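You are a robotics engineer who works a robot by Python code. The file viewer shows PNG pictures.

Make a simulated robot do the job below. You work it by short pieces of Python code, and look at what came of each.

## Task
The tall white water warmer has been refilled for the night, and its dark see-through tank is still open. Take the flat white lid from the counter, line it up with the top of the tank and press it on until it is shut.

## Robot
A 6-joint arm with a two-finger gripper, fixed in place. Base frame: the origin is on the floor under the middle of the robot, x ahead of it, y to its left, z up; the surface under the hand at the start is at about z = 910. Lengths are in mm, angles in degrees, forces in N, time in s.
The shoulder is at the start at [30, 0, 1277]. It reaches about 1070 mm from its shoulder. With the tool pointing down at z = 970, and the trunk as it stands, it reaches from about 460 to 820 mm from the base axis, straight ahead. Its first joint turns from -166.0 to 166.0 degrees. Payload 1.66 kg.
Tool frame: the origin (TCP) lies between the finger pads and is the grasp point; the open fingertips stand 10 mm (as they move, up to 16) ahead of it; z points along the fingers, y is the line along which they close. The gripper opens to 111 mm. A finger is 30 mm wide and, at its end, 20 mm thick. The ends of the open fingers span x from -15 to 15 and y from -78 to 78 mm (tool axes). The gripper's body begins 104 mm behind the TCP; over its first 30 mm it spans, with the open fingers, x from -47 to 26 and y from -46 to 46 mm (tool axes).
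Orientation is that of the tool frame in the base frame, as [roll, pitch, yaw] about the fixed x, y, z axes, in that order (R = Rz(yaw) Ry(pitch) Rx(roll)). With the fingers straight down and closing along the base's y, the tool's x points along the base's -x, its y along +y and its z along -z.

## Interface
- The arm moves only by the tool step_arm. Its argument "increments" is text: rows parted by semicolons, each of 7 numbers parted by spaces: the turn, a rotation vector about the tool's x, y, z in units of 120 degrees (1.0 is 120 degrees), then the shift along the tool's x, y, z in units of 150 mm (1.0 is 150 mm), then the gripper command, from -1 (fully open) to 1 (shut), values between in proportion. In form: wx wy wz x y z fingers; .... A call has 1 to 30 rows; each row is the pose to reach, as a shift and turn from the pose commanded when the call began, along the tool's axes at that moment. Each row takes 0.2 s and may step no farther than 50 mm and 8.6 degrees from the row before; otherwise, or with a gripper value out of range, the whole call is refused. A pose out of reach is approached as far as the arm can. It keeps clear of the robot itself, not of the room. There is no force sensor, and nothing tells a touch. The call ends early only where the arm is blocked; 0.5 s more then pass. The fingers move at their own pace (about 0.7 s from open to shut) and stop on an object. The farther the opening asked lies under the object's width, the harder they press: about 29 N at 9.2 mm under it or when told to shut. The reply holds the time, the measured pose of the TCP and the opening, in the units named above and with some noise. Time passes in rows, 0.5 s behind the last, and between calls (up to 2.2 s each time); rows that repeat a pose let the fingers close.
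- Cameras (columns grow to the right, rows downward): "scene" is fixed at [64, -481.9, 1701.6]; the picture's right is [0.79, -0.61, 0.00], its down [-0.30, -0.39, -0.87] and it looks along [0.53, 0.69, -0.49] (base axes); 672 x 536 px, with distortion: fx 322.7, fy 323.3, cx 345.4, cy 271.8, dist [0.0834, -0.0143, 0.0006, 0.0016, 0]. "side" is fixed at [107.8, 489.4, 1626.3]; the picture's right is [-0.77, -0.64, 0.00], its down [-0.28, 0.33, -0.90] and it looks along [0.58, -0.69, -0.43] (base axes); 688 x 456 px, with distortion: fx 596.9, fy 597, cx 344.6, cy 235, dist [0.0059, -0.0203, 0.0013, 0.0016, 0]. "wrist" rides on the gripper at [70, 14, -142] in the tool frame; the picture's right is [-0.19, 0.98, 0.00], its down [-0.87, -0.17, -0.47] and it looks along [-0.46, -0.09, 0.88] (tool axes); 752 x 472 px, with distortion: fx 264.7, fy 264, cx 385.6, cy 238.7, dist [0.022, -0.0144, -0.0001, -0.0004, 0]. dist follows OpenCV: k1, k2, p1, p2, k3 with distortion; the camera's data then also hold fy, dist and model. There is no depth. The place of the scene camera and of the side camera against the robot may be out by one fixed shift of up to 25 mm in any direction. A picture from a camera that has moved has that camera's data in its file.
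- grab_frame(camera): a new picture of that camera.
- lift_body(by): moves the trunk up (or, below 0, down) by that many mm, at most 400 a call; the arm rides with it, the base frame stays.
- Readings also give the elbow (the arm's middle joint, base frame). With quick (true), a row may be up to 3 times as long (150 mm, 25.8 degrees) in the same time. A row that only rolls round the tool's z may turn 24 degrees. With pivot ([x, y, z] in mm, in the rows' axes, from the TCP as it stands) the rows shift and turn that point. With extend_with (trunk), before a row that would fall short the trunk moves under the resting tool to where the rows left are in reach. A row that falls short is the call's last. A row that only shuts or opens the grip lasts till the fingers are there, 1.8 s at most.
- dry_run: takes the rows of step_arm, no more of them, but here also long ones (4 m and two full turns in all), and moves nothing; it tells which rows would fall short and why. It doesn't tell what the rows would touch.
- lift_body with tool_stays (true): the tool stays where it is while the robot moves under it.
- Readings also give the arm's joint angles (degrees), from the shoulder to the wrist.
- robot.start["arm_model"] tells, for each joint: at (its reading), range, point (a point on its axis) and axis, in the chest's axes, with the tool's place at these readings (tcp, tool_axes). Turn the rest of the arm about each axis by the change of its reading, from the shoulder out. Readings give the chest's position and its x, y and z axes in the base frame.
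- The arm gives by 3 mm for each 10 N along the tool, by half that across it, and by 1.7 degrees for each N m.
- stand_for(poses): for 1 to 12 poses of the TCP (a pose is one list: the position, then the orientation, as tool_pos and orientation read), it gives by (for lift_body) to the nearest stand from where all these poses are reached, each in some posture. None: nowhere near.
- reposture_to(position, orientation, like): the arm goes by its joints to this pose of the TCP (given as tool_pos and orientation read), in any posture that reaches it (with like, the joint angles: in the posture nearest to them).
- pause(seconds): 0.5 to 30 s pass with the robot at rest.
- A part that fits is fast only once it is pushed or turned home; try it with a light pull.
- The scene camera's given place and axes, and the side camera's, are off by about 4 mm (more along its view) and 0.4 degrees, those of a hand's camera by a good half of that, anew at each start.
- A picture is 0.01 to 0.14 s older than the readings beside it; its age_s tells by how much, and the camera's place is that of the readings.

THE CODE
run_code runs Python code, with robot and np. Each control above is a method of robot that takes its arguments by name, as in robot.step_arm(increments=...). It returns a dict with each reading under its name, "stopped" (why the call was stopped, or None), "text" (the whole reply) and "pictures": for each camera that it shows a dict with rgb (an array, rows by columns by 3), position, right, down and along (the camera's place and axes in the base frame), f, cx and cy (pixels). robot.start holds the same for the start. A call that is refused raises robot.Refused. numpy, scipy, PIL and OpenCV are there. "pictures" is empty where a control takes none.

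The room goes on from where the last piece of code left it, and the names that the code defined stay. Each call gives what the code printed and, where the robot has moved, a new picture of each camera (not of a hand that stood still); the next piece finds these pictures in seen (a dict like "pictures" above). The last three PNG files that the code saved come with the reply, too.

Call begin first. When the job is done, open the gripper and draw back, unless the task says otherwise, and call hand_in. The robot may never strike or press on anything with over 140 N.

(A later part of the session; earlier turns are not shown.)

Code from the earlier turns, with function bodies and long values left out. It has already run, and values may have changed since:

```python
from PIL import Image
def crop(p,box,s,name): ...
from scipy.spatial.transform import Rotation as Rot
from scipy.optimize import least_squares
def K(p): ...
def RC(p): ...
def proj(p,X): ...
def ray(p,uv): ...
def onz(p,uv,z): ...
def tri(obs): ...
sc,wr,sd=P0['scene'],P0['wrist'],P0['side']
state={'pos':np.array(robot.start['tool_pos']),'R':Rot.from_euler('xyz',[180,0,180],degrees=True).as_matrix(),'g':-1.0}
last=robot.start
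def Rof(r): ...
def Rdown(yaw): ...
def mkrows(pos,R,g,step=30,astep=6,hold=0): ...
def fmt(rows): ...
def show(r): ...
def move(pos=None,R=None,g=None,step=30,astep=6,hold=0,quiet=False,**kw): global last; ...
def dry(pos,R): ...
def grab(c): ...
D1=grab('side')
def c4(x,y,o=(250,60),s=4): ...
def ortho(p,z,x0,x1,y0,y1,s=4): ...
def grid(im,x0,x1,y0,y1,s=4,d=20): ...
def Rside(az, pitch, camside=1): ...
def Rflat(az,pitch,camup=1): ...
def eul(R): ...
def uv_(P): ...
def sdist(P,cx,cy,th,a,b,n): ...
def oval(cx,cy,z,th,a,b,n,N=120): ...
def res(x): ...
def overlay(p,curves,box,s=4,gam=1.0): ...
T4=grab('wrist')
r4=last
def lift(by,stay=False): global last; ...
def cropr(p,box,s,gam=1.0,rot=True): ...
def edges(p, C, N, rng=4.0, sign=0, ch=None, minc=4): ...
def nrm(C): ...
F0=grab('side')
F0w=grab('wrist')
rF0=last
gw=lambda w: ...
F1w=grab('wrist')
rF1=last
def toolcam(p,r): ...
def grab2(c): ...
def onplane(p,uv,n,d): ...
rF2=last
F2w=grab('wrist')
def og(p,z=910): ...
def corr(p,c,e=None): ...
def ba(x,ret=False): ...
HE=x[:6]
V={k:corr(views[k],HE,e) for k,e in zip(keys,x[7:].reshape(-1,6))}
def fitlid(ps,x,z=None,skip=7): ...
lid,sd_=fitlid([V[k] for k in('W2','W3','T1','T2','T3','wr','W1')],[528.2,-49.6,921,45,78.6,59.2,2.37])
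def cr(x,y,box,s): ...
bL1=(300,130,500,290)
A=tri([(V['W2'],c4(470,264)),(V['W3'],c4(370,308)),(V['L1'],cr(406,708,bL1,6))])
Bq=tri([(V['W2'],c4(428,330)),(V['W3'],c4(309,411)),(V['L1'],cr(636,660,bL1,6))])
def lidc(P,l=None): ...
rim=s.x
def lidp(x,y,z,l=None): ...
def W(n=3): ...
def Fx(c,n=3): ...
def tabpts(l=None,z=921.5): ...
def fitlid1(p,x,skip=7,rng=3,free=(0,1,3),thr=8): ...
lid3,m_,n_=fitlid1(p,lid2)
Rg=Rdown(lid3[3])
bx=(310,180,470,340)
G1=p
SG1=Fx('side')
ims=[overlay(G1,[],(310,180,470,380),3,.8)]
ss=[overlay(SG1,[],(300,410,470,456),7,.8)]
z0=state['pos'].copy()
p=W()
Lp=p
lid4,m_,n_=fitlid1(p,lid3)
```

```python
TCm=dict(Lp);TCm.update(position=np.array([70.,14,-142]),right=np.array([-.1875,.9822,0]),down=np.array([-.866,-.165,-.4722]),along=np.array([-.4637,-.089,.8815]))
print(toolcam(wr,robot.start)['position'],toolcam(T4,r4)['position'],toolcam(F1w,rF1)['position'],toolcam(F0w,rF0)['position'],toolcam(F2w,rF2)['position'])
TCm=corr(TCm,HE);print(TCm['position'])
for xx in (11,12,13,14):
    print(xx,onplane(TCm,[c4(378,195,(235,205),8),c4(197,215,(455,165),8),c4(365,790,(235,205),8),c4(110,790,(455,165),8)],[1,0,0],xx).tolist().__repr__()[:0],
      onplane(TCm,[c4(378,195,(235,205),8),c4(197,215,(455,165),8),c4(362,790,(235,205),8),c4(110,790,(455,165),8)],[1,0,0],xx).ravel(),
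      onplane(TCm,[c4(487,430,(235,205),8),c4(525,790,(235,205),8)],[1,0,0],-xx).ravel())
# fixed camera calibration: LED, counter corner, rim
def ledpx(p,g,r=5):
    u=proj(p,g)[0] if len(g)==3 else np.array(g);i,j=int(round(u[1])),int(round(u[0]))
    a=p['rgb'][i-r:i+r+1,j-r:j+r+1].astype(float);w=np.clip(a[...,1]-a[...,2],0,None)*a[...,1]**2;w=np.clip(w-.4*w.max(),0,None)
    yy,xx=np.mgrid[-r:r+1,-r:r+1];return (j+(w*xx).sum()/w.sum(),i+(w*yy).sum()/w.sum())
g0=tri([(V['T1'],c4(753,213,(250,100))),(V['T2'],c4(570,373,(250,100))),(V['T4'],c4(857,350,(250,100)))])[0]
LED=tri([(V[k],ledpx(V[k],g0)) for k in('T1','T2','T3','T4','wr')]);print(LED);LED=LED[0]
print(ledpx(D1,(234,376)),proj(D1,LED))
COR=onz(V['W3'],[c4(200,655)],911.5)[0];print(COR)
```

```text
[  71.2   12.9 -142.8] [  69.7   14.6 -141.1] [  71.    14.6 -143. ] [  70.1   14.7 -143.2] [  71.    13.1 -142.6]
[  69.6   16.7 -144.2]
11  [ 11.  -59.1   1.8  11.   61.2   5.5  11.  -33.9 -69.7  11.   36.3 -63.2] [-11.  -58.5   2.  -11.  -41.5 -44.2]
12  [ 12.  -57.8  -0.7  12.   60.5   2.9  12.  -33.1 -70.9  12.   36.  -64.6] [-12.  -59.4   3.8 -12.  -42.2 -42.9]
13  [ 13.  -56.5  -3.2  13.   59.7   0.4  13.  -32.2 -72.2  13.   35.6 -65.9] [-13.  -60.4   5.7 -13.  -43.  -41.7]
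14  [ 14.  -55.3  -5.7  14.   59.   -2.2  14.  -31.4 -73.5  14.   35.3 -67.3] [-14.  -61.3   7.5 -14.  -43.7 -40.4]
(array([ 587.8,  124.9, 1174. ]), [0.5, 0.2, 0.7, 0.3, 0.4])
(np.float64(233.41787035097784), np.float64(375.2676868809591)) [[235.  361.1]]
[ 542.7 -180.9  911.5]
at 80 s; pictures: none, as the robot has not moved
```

```python
def calib(p,pts,rimpts):
    def f(e):
        q=corr(p,np.zeros(6),e);o=[]
        for X,u in pts: o+=list((proj(q,X)[0]-u)/.4)
        for u,w in rimpts: o+=list(sdist(onz(q,u,1282.5),rim[0],rim[1],rim[3],rim[4]-w,rim[5]-w,rim[6])/1.2)
        return np.r_[o,e[:3]/14,e[3:]/.4]
    s=least_squares(f,np.zeros(6),loss='soft_l1');print(s.x,s.fun);return s.x
bs=(150,220)
eD=calib(sd,[(LED,ledpx(sd,(234,376))),(COR,c4(1007,803,bs)),(A[0],proj(sd,A[0])[0])][:2],
   [([c4(*q,bs) for q in[(97,200),(110,150),(170,100),(250,76),(330,72),(410,88),(450,120),(472,190)]],0),([c4(*q,bs) for q in[(130,272),(190,300),(240,305)]],2.5)])
bs=(300,230)
eS=calib(sc,[(LED,c4(298,328,bs,5)),(COR,c4(597,1042,bs,5)),(A[0],c4(367,1015,bs,5)),(Bq[0],c4(428,1016,bs,5))],
   [([c4(*q,bs,5) for q in[(311,165),(340,138),(400,125),(450,123),(520,128),(570,150),(587,178)]],0),([c4(*q,bs,5) for q in[(350,200),(440,218),(530,212)]],2.5)])
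cS=lambda p:corr(p,np.zeros(6),eS);cD=lambda p:corr(p,np.zeros(6),eD)
X=tri([(cS(sc),(414,195)),(cD(sd),(166,118))]);print('cab corner',X,uv_(X[0]))
X=tri([(cS(sc),(258,184)),(cD(sd),(98,252))]);print('handle',X,uv_(X[0]))
print('tank uv',uv_(rim[:2]))
Image.fromarray(np.hstack([overlay(sc,[],(380,165,440,225),10,1),overlay(sd,[],(130,85,190,145),10,1)])).save('a.png')
r=move(lidp(-60,0,1100,lid3))
Sb=Fx('scene');Db=Fx('side');rb=last
wc=np.array(rb['tool_pos'])-250*Rof(rb)[:,2];az=np.arctan2(wc[1],wc[0]-30);er=np.array([np.cos(az),np.sin(az),0]);et=np.array([-er[1],er[0],0]);ez=np.array([0,0,1.])
def circ(c,a,b,r): 
    s=np.linspace(0,2*np.pi,40);return c+r*(np.outer(np.cos(s),a)+np.outer(np.sin(s),b))
cs=[circ(wc+50*et,er,ez,36),circ(wc-50*et,er,ez,36),circ(wc,er,ez,36)]
u=proj(cD(Db),wc)[0].astype(int);v=proj(cS(Sb),wc)[0].astype(int)
Image.fromarray(np.hstack([overlay(cD(Db),cs,(u[0]-70,u[1]-60,u[0]+70,u[1]+80),5,.6),overlay(cS(Sb),cs,(v[0]-50,v[1]-40,v[0]+50,v[1]+60),7,.6)])).save('b.png')
```

```text
[ 3.9 -8.5 13.9 -0.1  0.1  0. ] [-0.1 -0.3  0.1  0.  -0.4 -0.5 -0.5  0.7 -0.2  0.5 -0.2 -1.2  0.9  0.2
 -0.6  0.3 -0.6  1.  -0.3  0.3  0.1]
[-4.  -8.6 10.4  0.1  0.3 -0.1] [ 0.   0.9 -1.2  0.2  0.7 -3.2  0.6  0.8 -0.2 -1.7 -0.4  0.2  1.7 -1.1
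 -1.3 -2.3  0.7  0.1 -0.3 -0.6  0.7  0.3  0.6 -0.3]
cab corner (array([ 729.4,   79.3, 1460.7]), [3.1, 3.1]) [318.7  50.9]
handle (array([ 407.1,  343. , 1487.6]), [0.4, 0.4]) [277.3 465.2]
tank uv [263.6 101.4]
t 81.1 pos [479.7, -102.3, 1099.9] ori [179.7, 0.1, -136.5] w 110.7 J [13.1, 6.9, 0.0, 113.8, 0.3, 90.1, -56.7] stop None trunk [-115.0, 475.0]
at 81 s; pictures: scene, wrist, side, a.png, b.png
```

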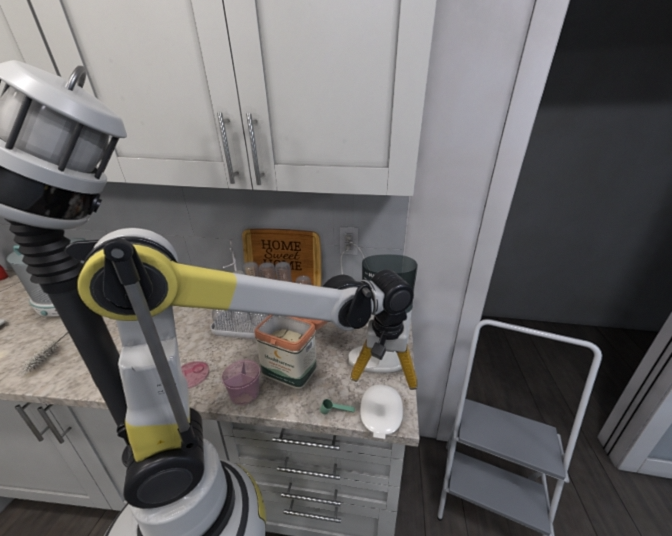

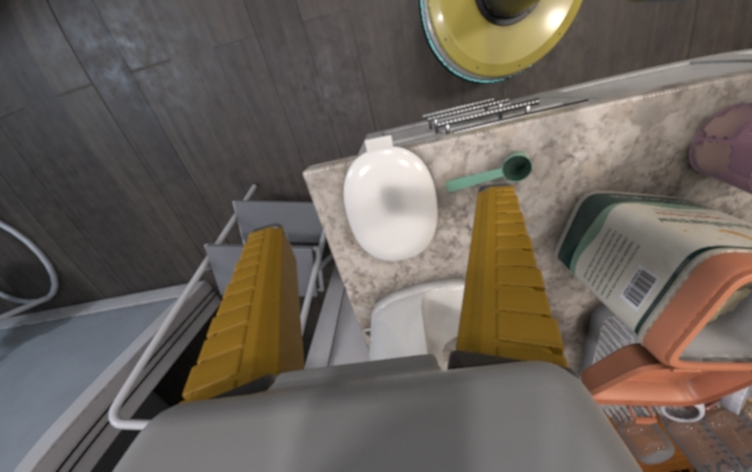

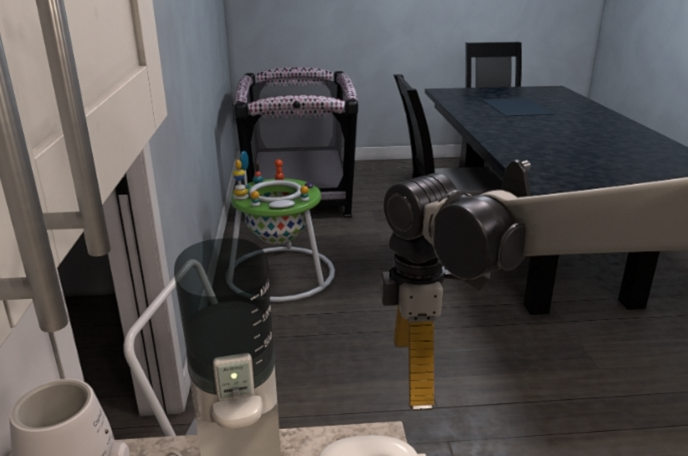

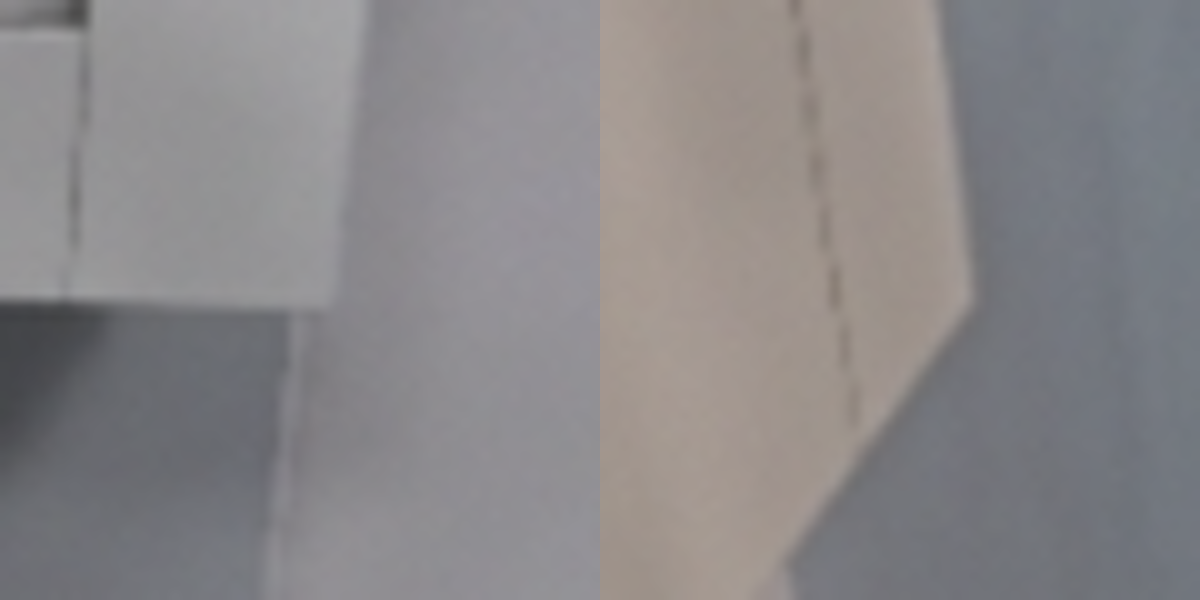

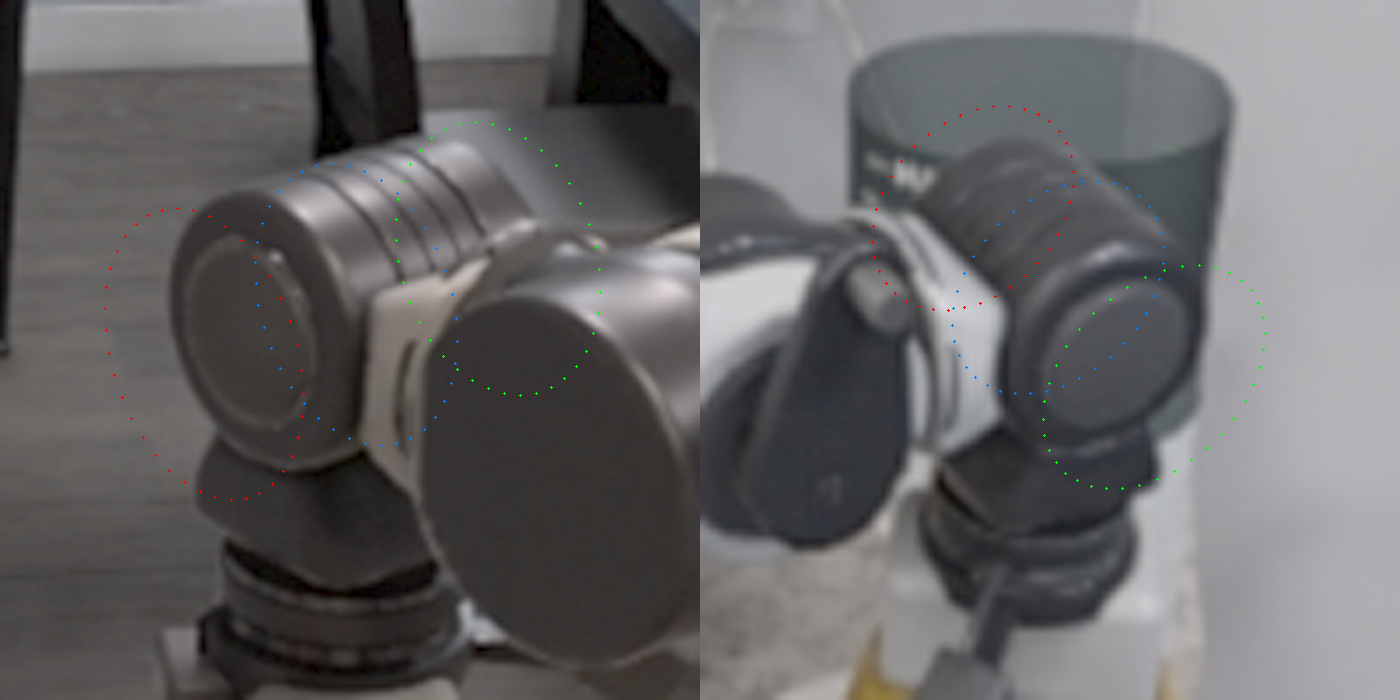

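```python
p=W();Image.fromarray(overlay(p,[],(420,145,540,215),10,.8)).save('a.png')
h1=tri([(V['W3'],c4(682,247)),(V['W2'],c4(662,226)),(V['L0'],(455,68)),(V['L1'],cr(108,668,bL1,6))]);h2=tri([(V['W3'],c4(728,268)),(V['W2'],c4(690,240)),(V['L1'],cr(112,630,bL1,6))])
print(h1,h2,lidc(np.array([h1[0],h2[0]]),lid4))
print(lidc(onz(p,[(447,183),(448,192)],h2[0][2]),lid4))
```

```text
(array([457.2, -21.7, 913.3]), [0.4, 0.8, 0.1, 0.7]) (array([464.4, -11.3, 915.4]), [0.7, 0.8, 1.3]) [[-19.2  74.5]
 [ -6.7  77.1]]
[[-19.   76.4]
 [ -6.9  76.8]]
at 81 s; pictures: a.png
```

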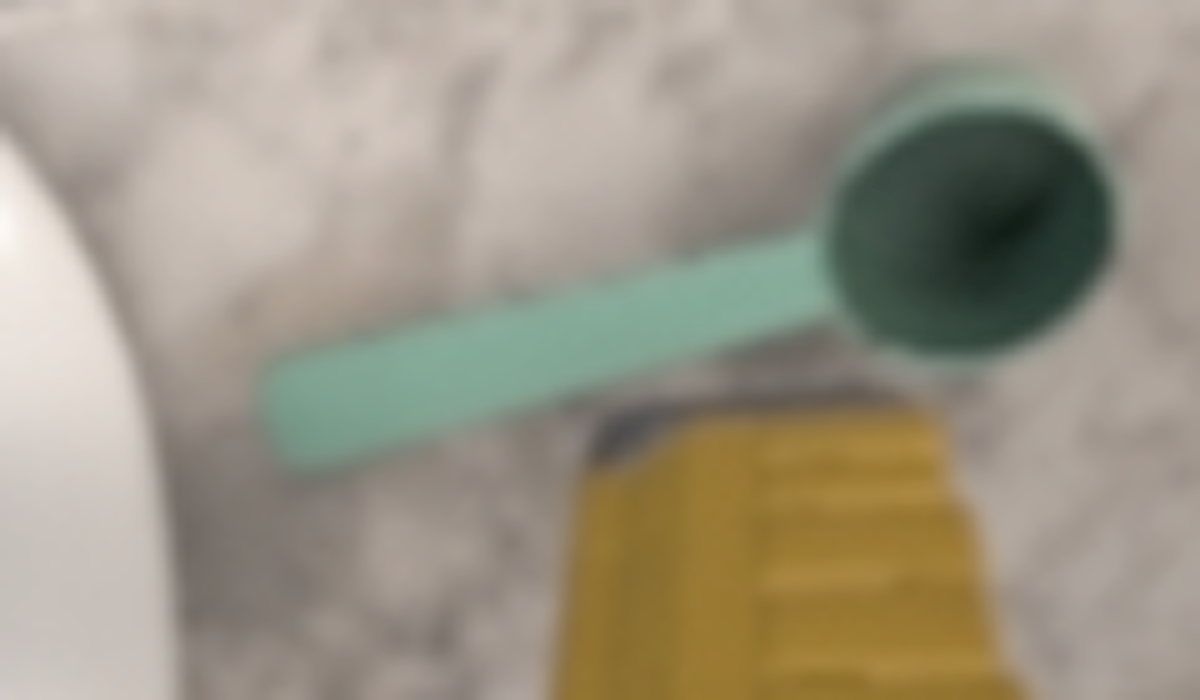

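```python
Rg=Rdown(lid4[3])
r=move(lidp(-1,0,1000,lid4),Rg)
r=move(lidp(-1,0,940,lid4),Rg,step=12)
p=W();rp=last
# lid's place in this view
def fitlid2(p,x,idxs,rng=3,free=(0,1,3),thr=8):
    x=np.array(x,float);free=list(free)
    for it in range(4):
        Cl=oval(*x);e,st=edges(p,Cl,nrm(Cl),rng,-1,2)
        ok=(st>thr)&np.isin(np.arange(120),idxs)
        def f(y):
            xx=x.copy();xx[free]=y;return sdist(onz(p,e[ok],xx[2]),xx[0],xx[1],*xx[3:])
        s=least_squares(f,x[free],loss='cauchy',f_scale=.4);x[free]=s.x
    return x,np.median(np.abs(s.fun)),ok.sum()
ii=list(range(0,15))+list(range(105,120))+list(range(36,53))+list(range(68,85))
l5,m_,n_=fitlid2(p,lid4,ii);print(np.round(l5,2).tolist(),m_,n_)
print('TCP in lid',lidc(p['position']-Rof(rp)@TCm['position'],l5),lidc(np.array(rp['tool_pos']),l5))
Image.fromarray(overlay(p,[oval(*l5),tabpts(l5)],(230,80,560,350),4,.8)).save('a.png')
```

```text
t 82.4 pos [521.9, -63.9, 999.5] ori [179.8, -0.1, -136.8] w 110.4 J [7.5, 20.4, 0.0, 129.5, 0.0, 90.2, -50.6] stop None trunk [-115.0, 475.0]
t 84.0 pos [521.0, -63.5, 939.2] ori [179.8, 0.1, -137.0] w 110.9 J [7.4, 27.2, 0.0, 139.4, 0.2, 90.1, -50.5] stop None trunk [-115.0, 475.0]
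[523.14, -61.09, 922.17, 43.07, 78.53, 59.09, 2.36] 0.13338559477068299 61
TCP in lid [[-2.8 -0.1]] [[-3.2 -0.3]]
at 84 s; pictures: scene, wrist, side, a.png
```

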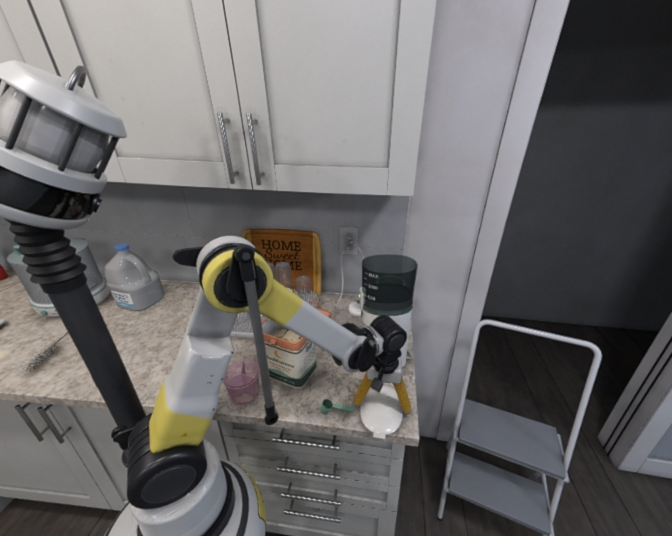

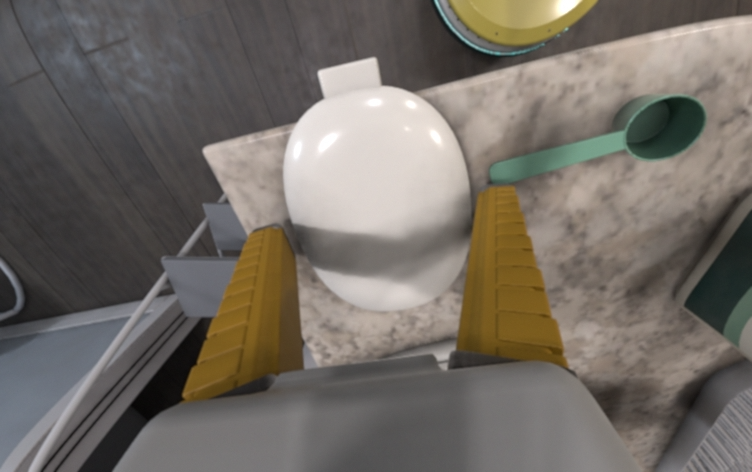

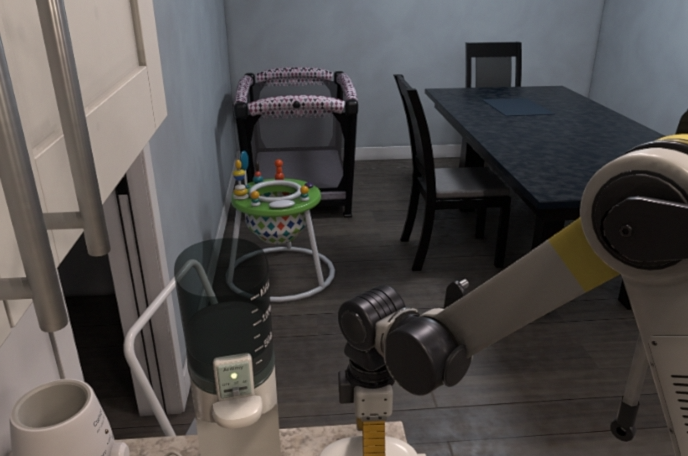

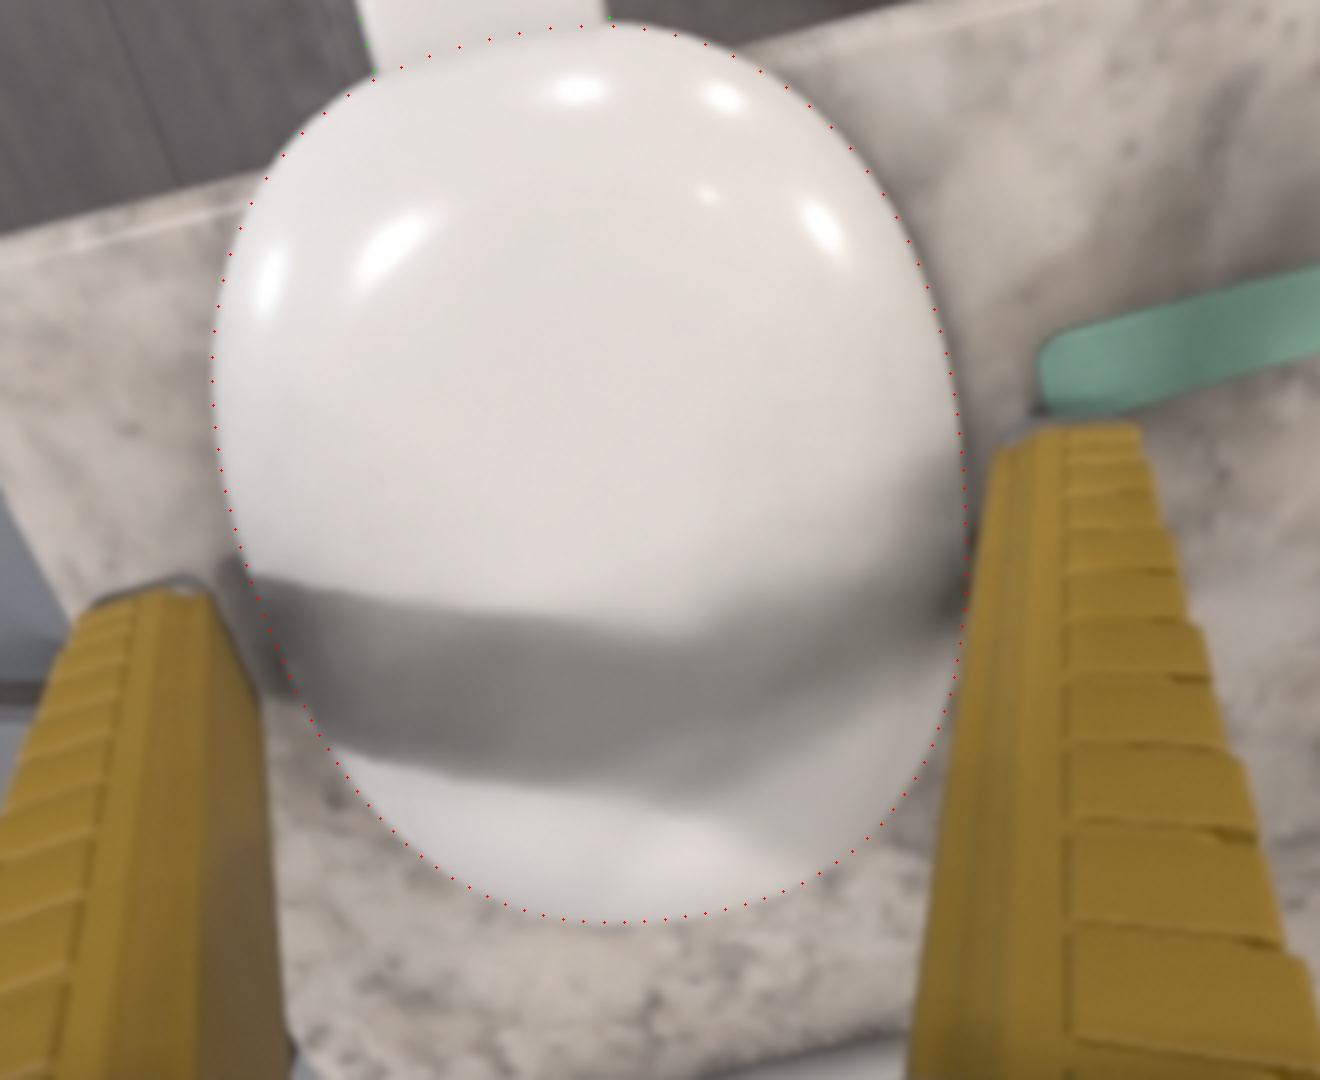

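```python
ims=[]
for z in (929,924,921.5):
    r=move(lidp(0.7,-0.4,z,lid4),Rg,step=3)
    p=W();l6,m_,n_=fitlid2(p,l5,ii);print(np.round(l6,2).tolist(),m_,n_,'TCP in lid',lidc(p['position']-Rof(last)@TCm['position'],l6),(p['position']-Rof(last)@TCm['position']))
    ims.append(overlay(p,[oval(*l6)],(235,165,535,305),4,.8))
Image.fromarray(np.vstack(ims)).save('a.png')
```

```text
t 85.1 pos [522.0, -63.0, 928.1] ori [179.8, 0.0, -137.0] w 110.9 J [7.3, 28.7, 0.0, 141.0, 0.1, 90.1, -50.4] stop None trunk [-115.0, 475.0]
[523.18, -62.14, 922.17, 42.92, 78.53, 59.09, 2.36] 0.4570555862892873 59 TCP in lid [[-1.7 -0.6]] [522.3 -63.7 929.4]
t 85.9 pos [522.5, -61.6, 924.6] ori [179.8, 0.0, -137.0] w 110.4 J [7.3, 29.3, 0.0, 141.7, 0.2, 90.1, -50.4] stop None trunk [-115.0, 475.0]
[522.94, -62.41, 922.17, 43.21, 78.53, 59.09, 2.36] 0.13630498636389363 56 TCP in lid [[-1.  -0.5]] [522.5 -63.4 924.3]
t 86.4 pos [522.8, -61.7, 920.6] ori [179.8, 0.0, -137.0] w 110.4 J [7.3, 29.6, 0.0, 142.1, 0.2, 90.1, -50.4] stop None trunk [-115.0, 475.0]
[522.62, -62.34, 922.17, 43.18, 78.53, 59.09, 2.36] 0.13266241883511384 55 TCP in lid [[-1.3 -0.2]] [521.8 -63.4 921.4]
at 86 s; pictures: scene, wrist, side, a.png
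```

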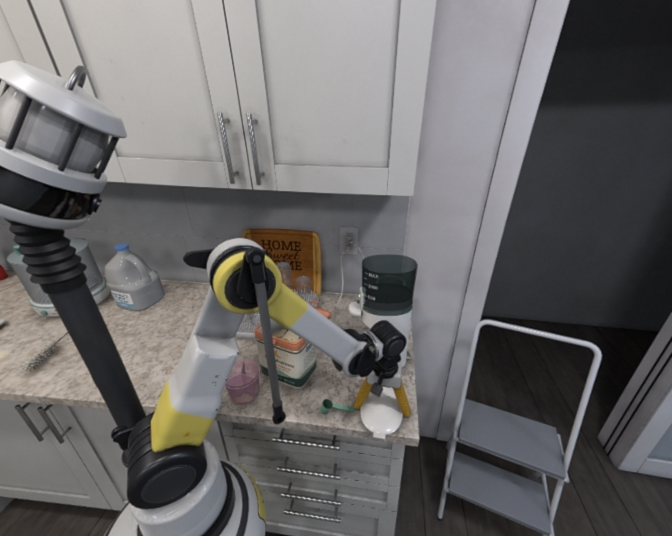

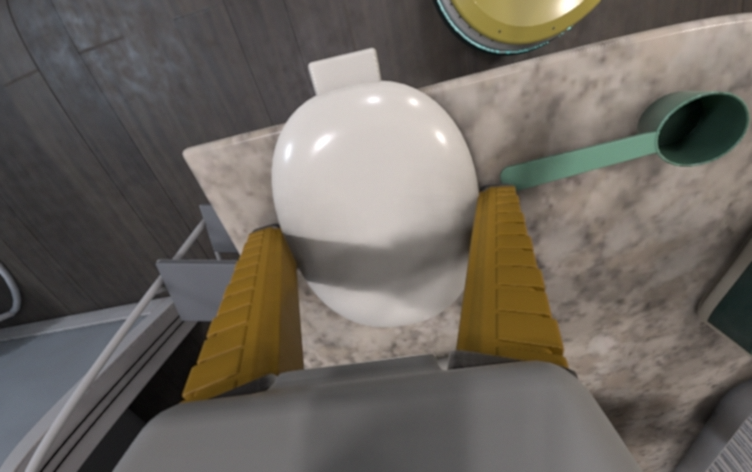

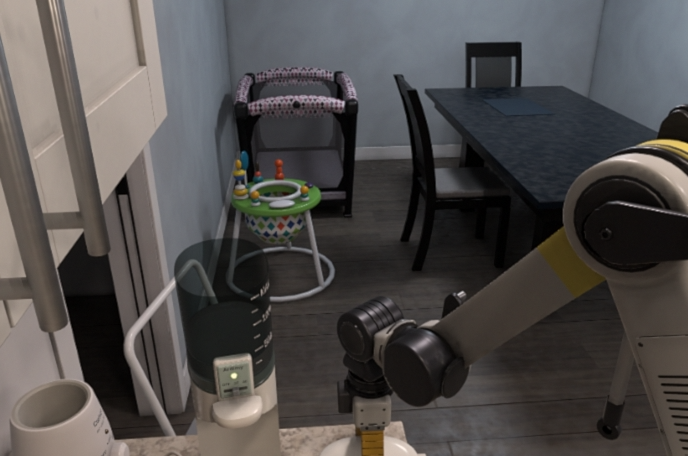

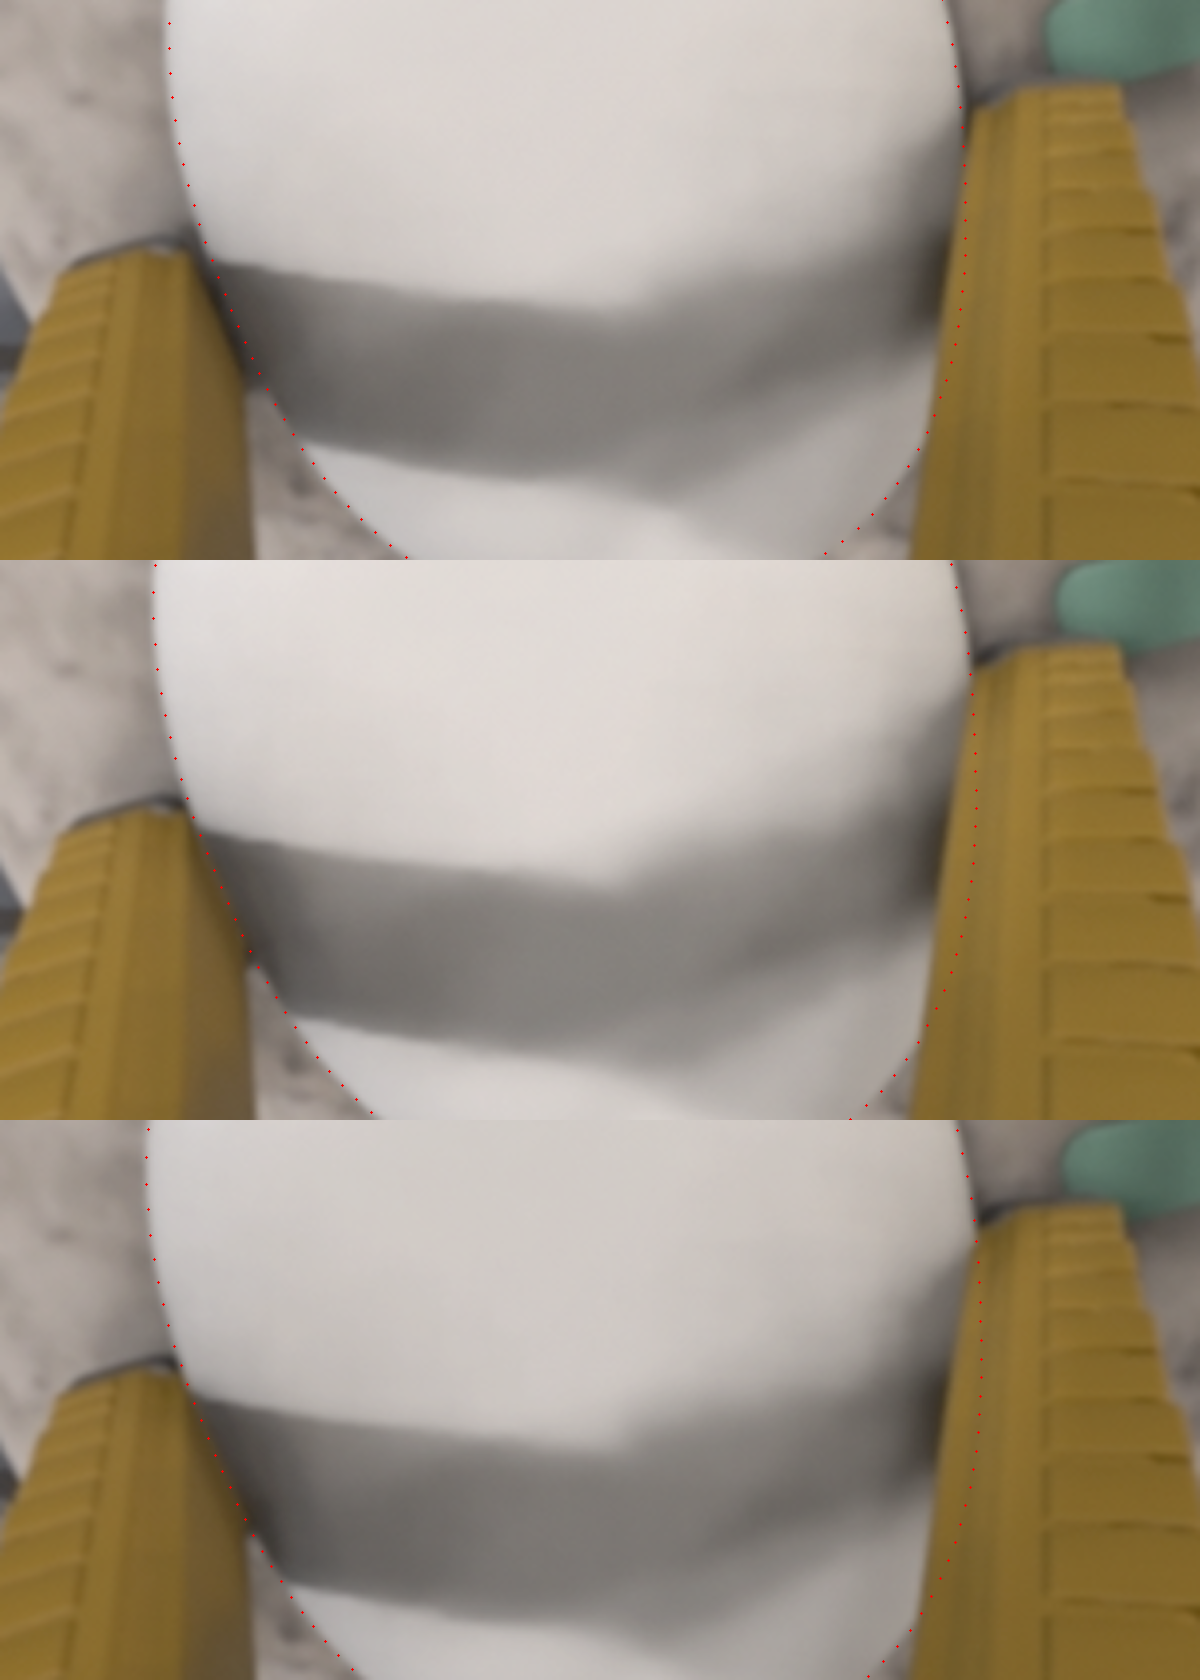

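```python
ims=[]
r=move(lidp(0.7,-0.4,920,lid4),Rg,step=3)
def lidtool(p,x0=None,ii=ii,rng=3):
    # lid pose in the tool frame (flipped so z is up): x fwd,y,z,yaw,pitch
    q=dict(TCu);q['rgb']=p['rgb']
    x=np.array([1,0,1,0,0.] if x0 is None else x0,float)
    def curve(x):
        C=oval(0,0,0,0,*lid[4:]);return C@Rot.from_euler('yz',[x[4],x[3]],degrees=True).as_matrix().T+x[:3]
    for it in range(4):
        Cl=curve(x);e,st=edges(q,Cl,nrm(Cl),rng,-1,2);ok=(st>8)&np.isin(np.arange(120),ii)
        def f(x):
            R=Rot.from_euler('yz',[x[4],x[3]],degrees=True).as_matrix();n=R[:,2]
            P=(onplane(q,e[ok],n,n@x[:3])-x[:3])@R;return sdist(P,0,0,0,*lid[4:])
        s=least_squares(f,x,loss='cauchy',f_scale=.3);x=s.x
    return x,np.median(np.abs(s.fun)),ok.sum(),q,curve(x)
Fl=np.diag([-1.,1,-1]);TCu=dict(TCm)
for k in('position','right','down','along'): TCu[k]=Fl@TCm[k]
for w in (111,106,102,98):
    if w<111: r=move(g=gw(w),hold=3)
    p=W();x,m_,n_,q,Cc=lidtool(p);print(np.round(x,2).tolist(),round(m_,2),n_)
    ims.append(overlay(q,[Cc],(235,165,535,305),3,.8))
Image.fromarray(np.vstack([np.hstack(ims[:2]),np.hstack(ims[2:])])).save('a.png')
```

```text
t 86.8 pos [522.7, -62.2, 921.7] ori [179.9, 0.0, -137.0] w 110.4 J [7.3, 29.6, 0.0, 142.2, 0.1, 90.1, -50.4] stop None trunk [-115.0, 475.0]
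[0.77, 0.35, 1.15, 0.49, -0.82] 0.06 56
t 88.2 pos [522.6, -62.2, 921.8] ori [-180.0, 0.0, -136.9] w 107.4 J [7.2, 29.6, 0.0, 142.2, 0.0, 90.0, -50.4] stop None trunk [-115.0, 475.0]
[0.75, 0.01, 1.09, 0.67, -0.85] 0.1 56
t 89.4 pos [522.6, -62.2, 921.9] ori [180.0, 0.0, -136.8] w 106.0 J [7.3, 29.6, 0.0, 142.2, 0.0, 90.0, -50.4] stop None trunk [-115.0, 475.0]
[0.74, 0.03, 0.89, 0.74, -0.9] 0.06 58
t 90.4 pos [522.6, -62.2, 922.0] ori [179.9, 0.0, -136.8] w 105.3 J [7.3, 29.6, 0.0, 142.2, 0.0, 90.0, -50.4] stop None trunk [-115.0, 475.0]
[0.76, 0.04, 0.74, 0.69, -0.88] 0.07 55
at 90 s; pictures: scene, wrist, side, a.png
```

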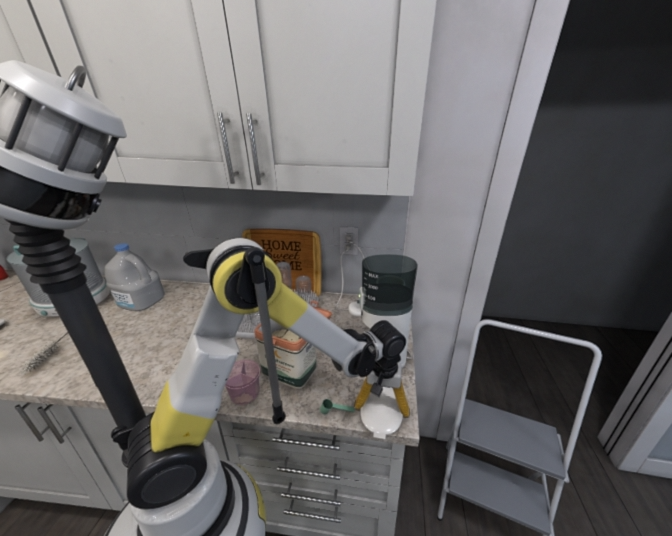

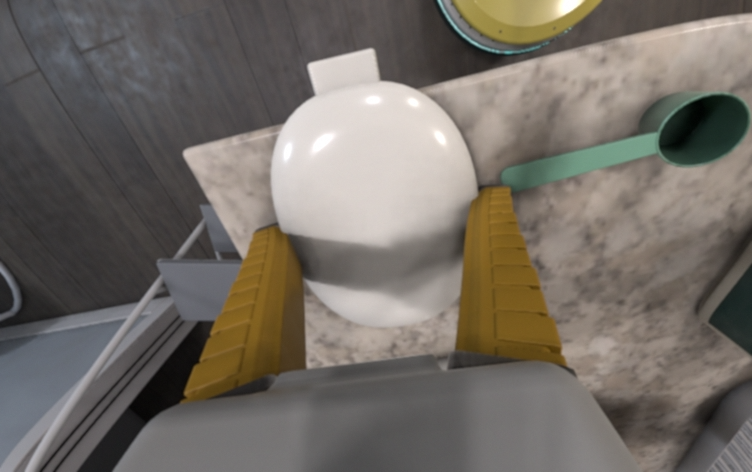

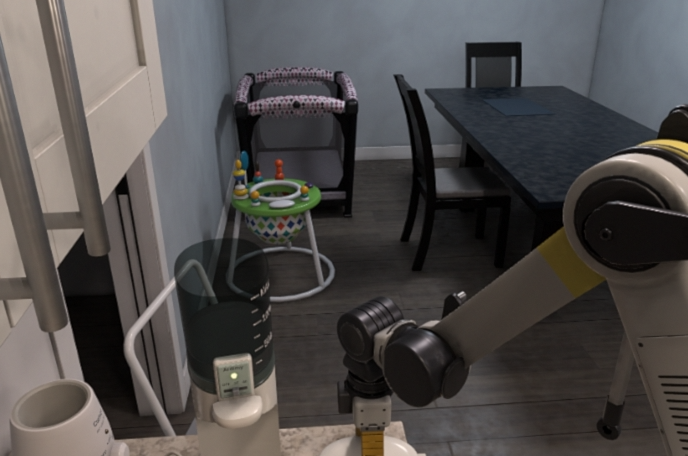

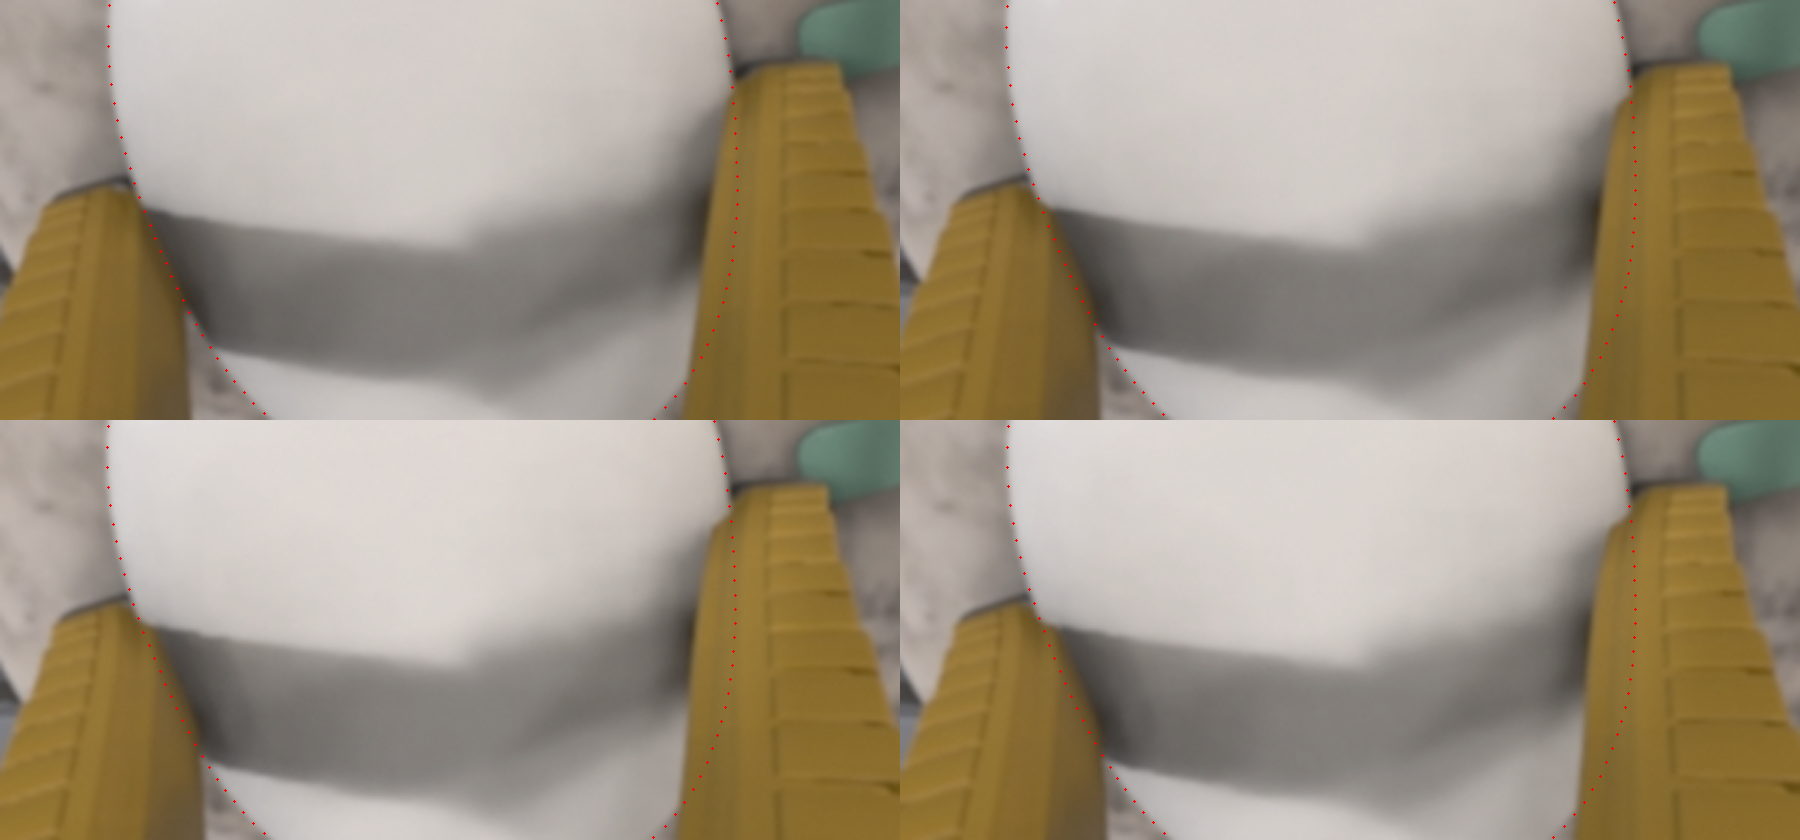

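```python
z0=state['pos'].copy();ims=[]
for dz in (6,16):
    r=move(z0+[0,0,dz],step=3)
    p=W();x,m_,n_,q,Cc=lidtool(p,x,rng=5);print(np.round(x,2).tolist(),round(m_,2),n_)
    ims.append(overlay(q,[Cc],(235,35,535,345),3,.8))
Image.fromarray(np.hstack(ims)).save('a.png')
```

```text
t 91.5 pos [522.2, -62.4, 925.7] ori [179.9, 0.0, -136.8] w 105.3 J [7.3, 29.0, 0.0, 141.5, 0.1, 90.1, -50.4] stop None trunk [-115.0, 475.0]
[0.8, 0.05, 0.69, 0.66, -0.74] 0.05 54
t 92.6 pos [523.8, -64.4, 936.2] ori [179.9, 0.0, -136.8] w 105.3 J [7.3, 27.8, 0.0, 139.8, 0.1, 90.1, -50.5] stop None trunk [-115.0, 475.0]
[0.78, 0.19, 0.73, 0.94, -0.9] 0.05 55
at 93 s; pictures: scene, wrist, side, a.png
```

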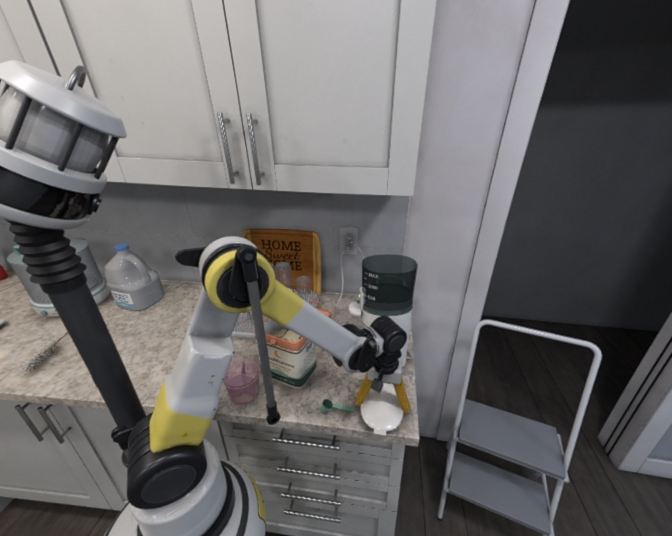

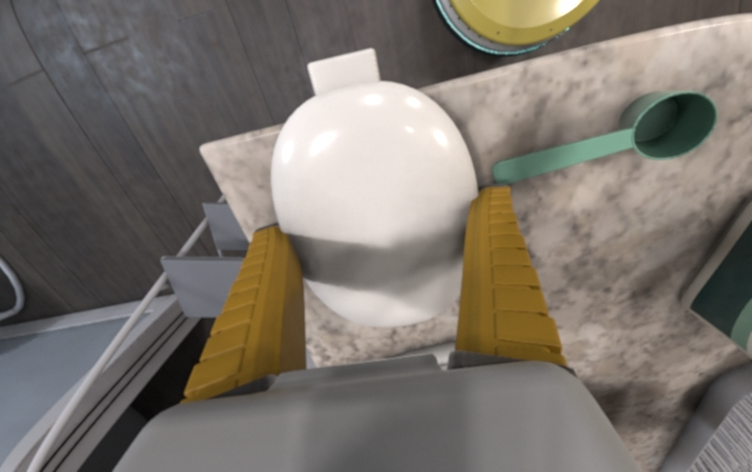

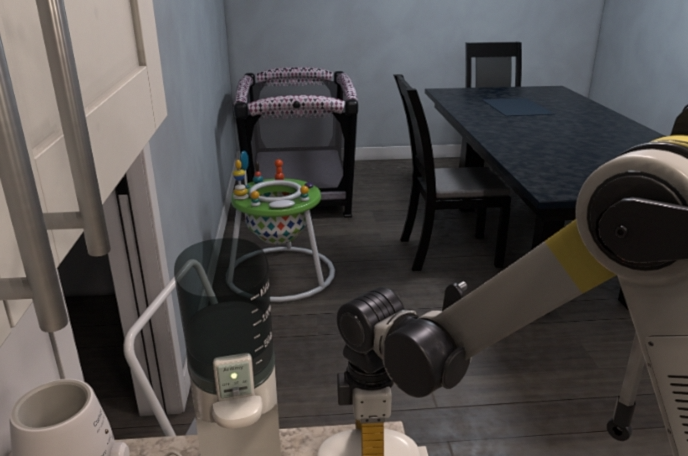

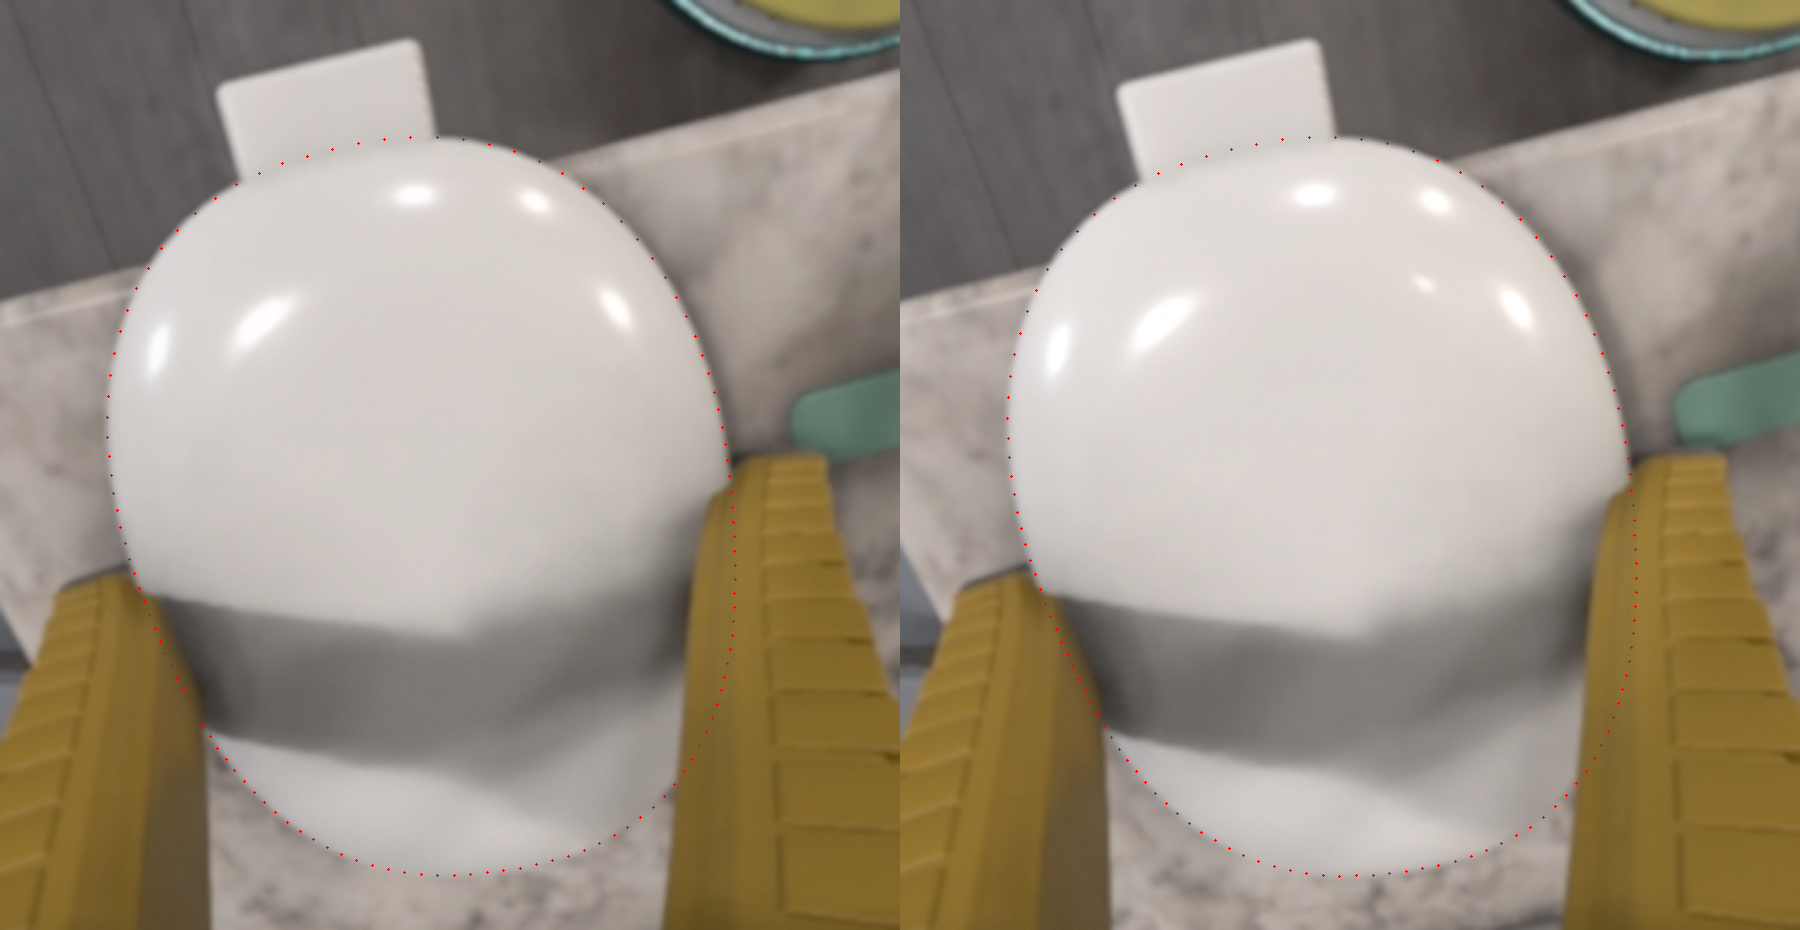

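```python
robot.pause(seconds=5)
p=W();x,m_,n_,q,Cc=lidtool(p,x,rng=4);print(np.round(x,2).tolist(),round(m_,2),n_)
assert abs(x[2]-0.7)<1 and abs(x[4]+.9)<2
r=move(state['pos']+[0,0,70],step=10)
p=W();x,m_,n_,q,Cc=lidtool(p,x,rng=4);print(np.round(x,2).tolist(),round(m_,2),n_)
assert abs(x[2]-0.7)<1 and abs(x[4]+.9)<2
r=move([525,-50,1165],Rdown(-35),step=10,astep=3.5)
p=W();x,m_,n_,q,Cc=lidtool(p,x,rng=4);print(np.round(x,2).tolist(),round(m_,2),n_)
```

```text
[0.8, 0.18, 0.74, 0.93, -0.87] 0.06 54
t 99.6 pos [522.2, -61.9, 1005.7] ori [179.9, 0.0, -136.8] w 105.3 J [7.3, 19.8, 0.0, 128.4, 0.1, 90.1, -50.5] stop None trunk [-115.0, 475.0]
[0.87, 0.14, 0.88, 0.96, -0.84] 0.09 57
t 104.6 pos [525.2, -49.6, 1165.2] ori [179.8, -0.1, 144.9] w 104.8 J [6.0, 9.3, 0.0, 102.2, 0.2, 90.0, 29.2] stop None trunk [-115.0, 475.0]
[0.41, -0.32, 0.26, 0.79, -1.89] 0.13 55
at 105 s; pictures: scene, wrist, side
```

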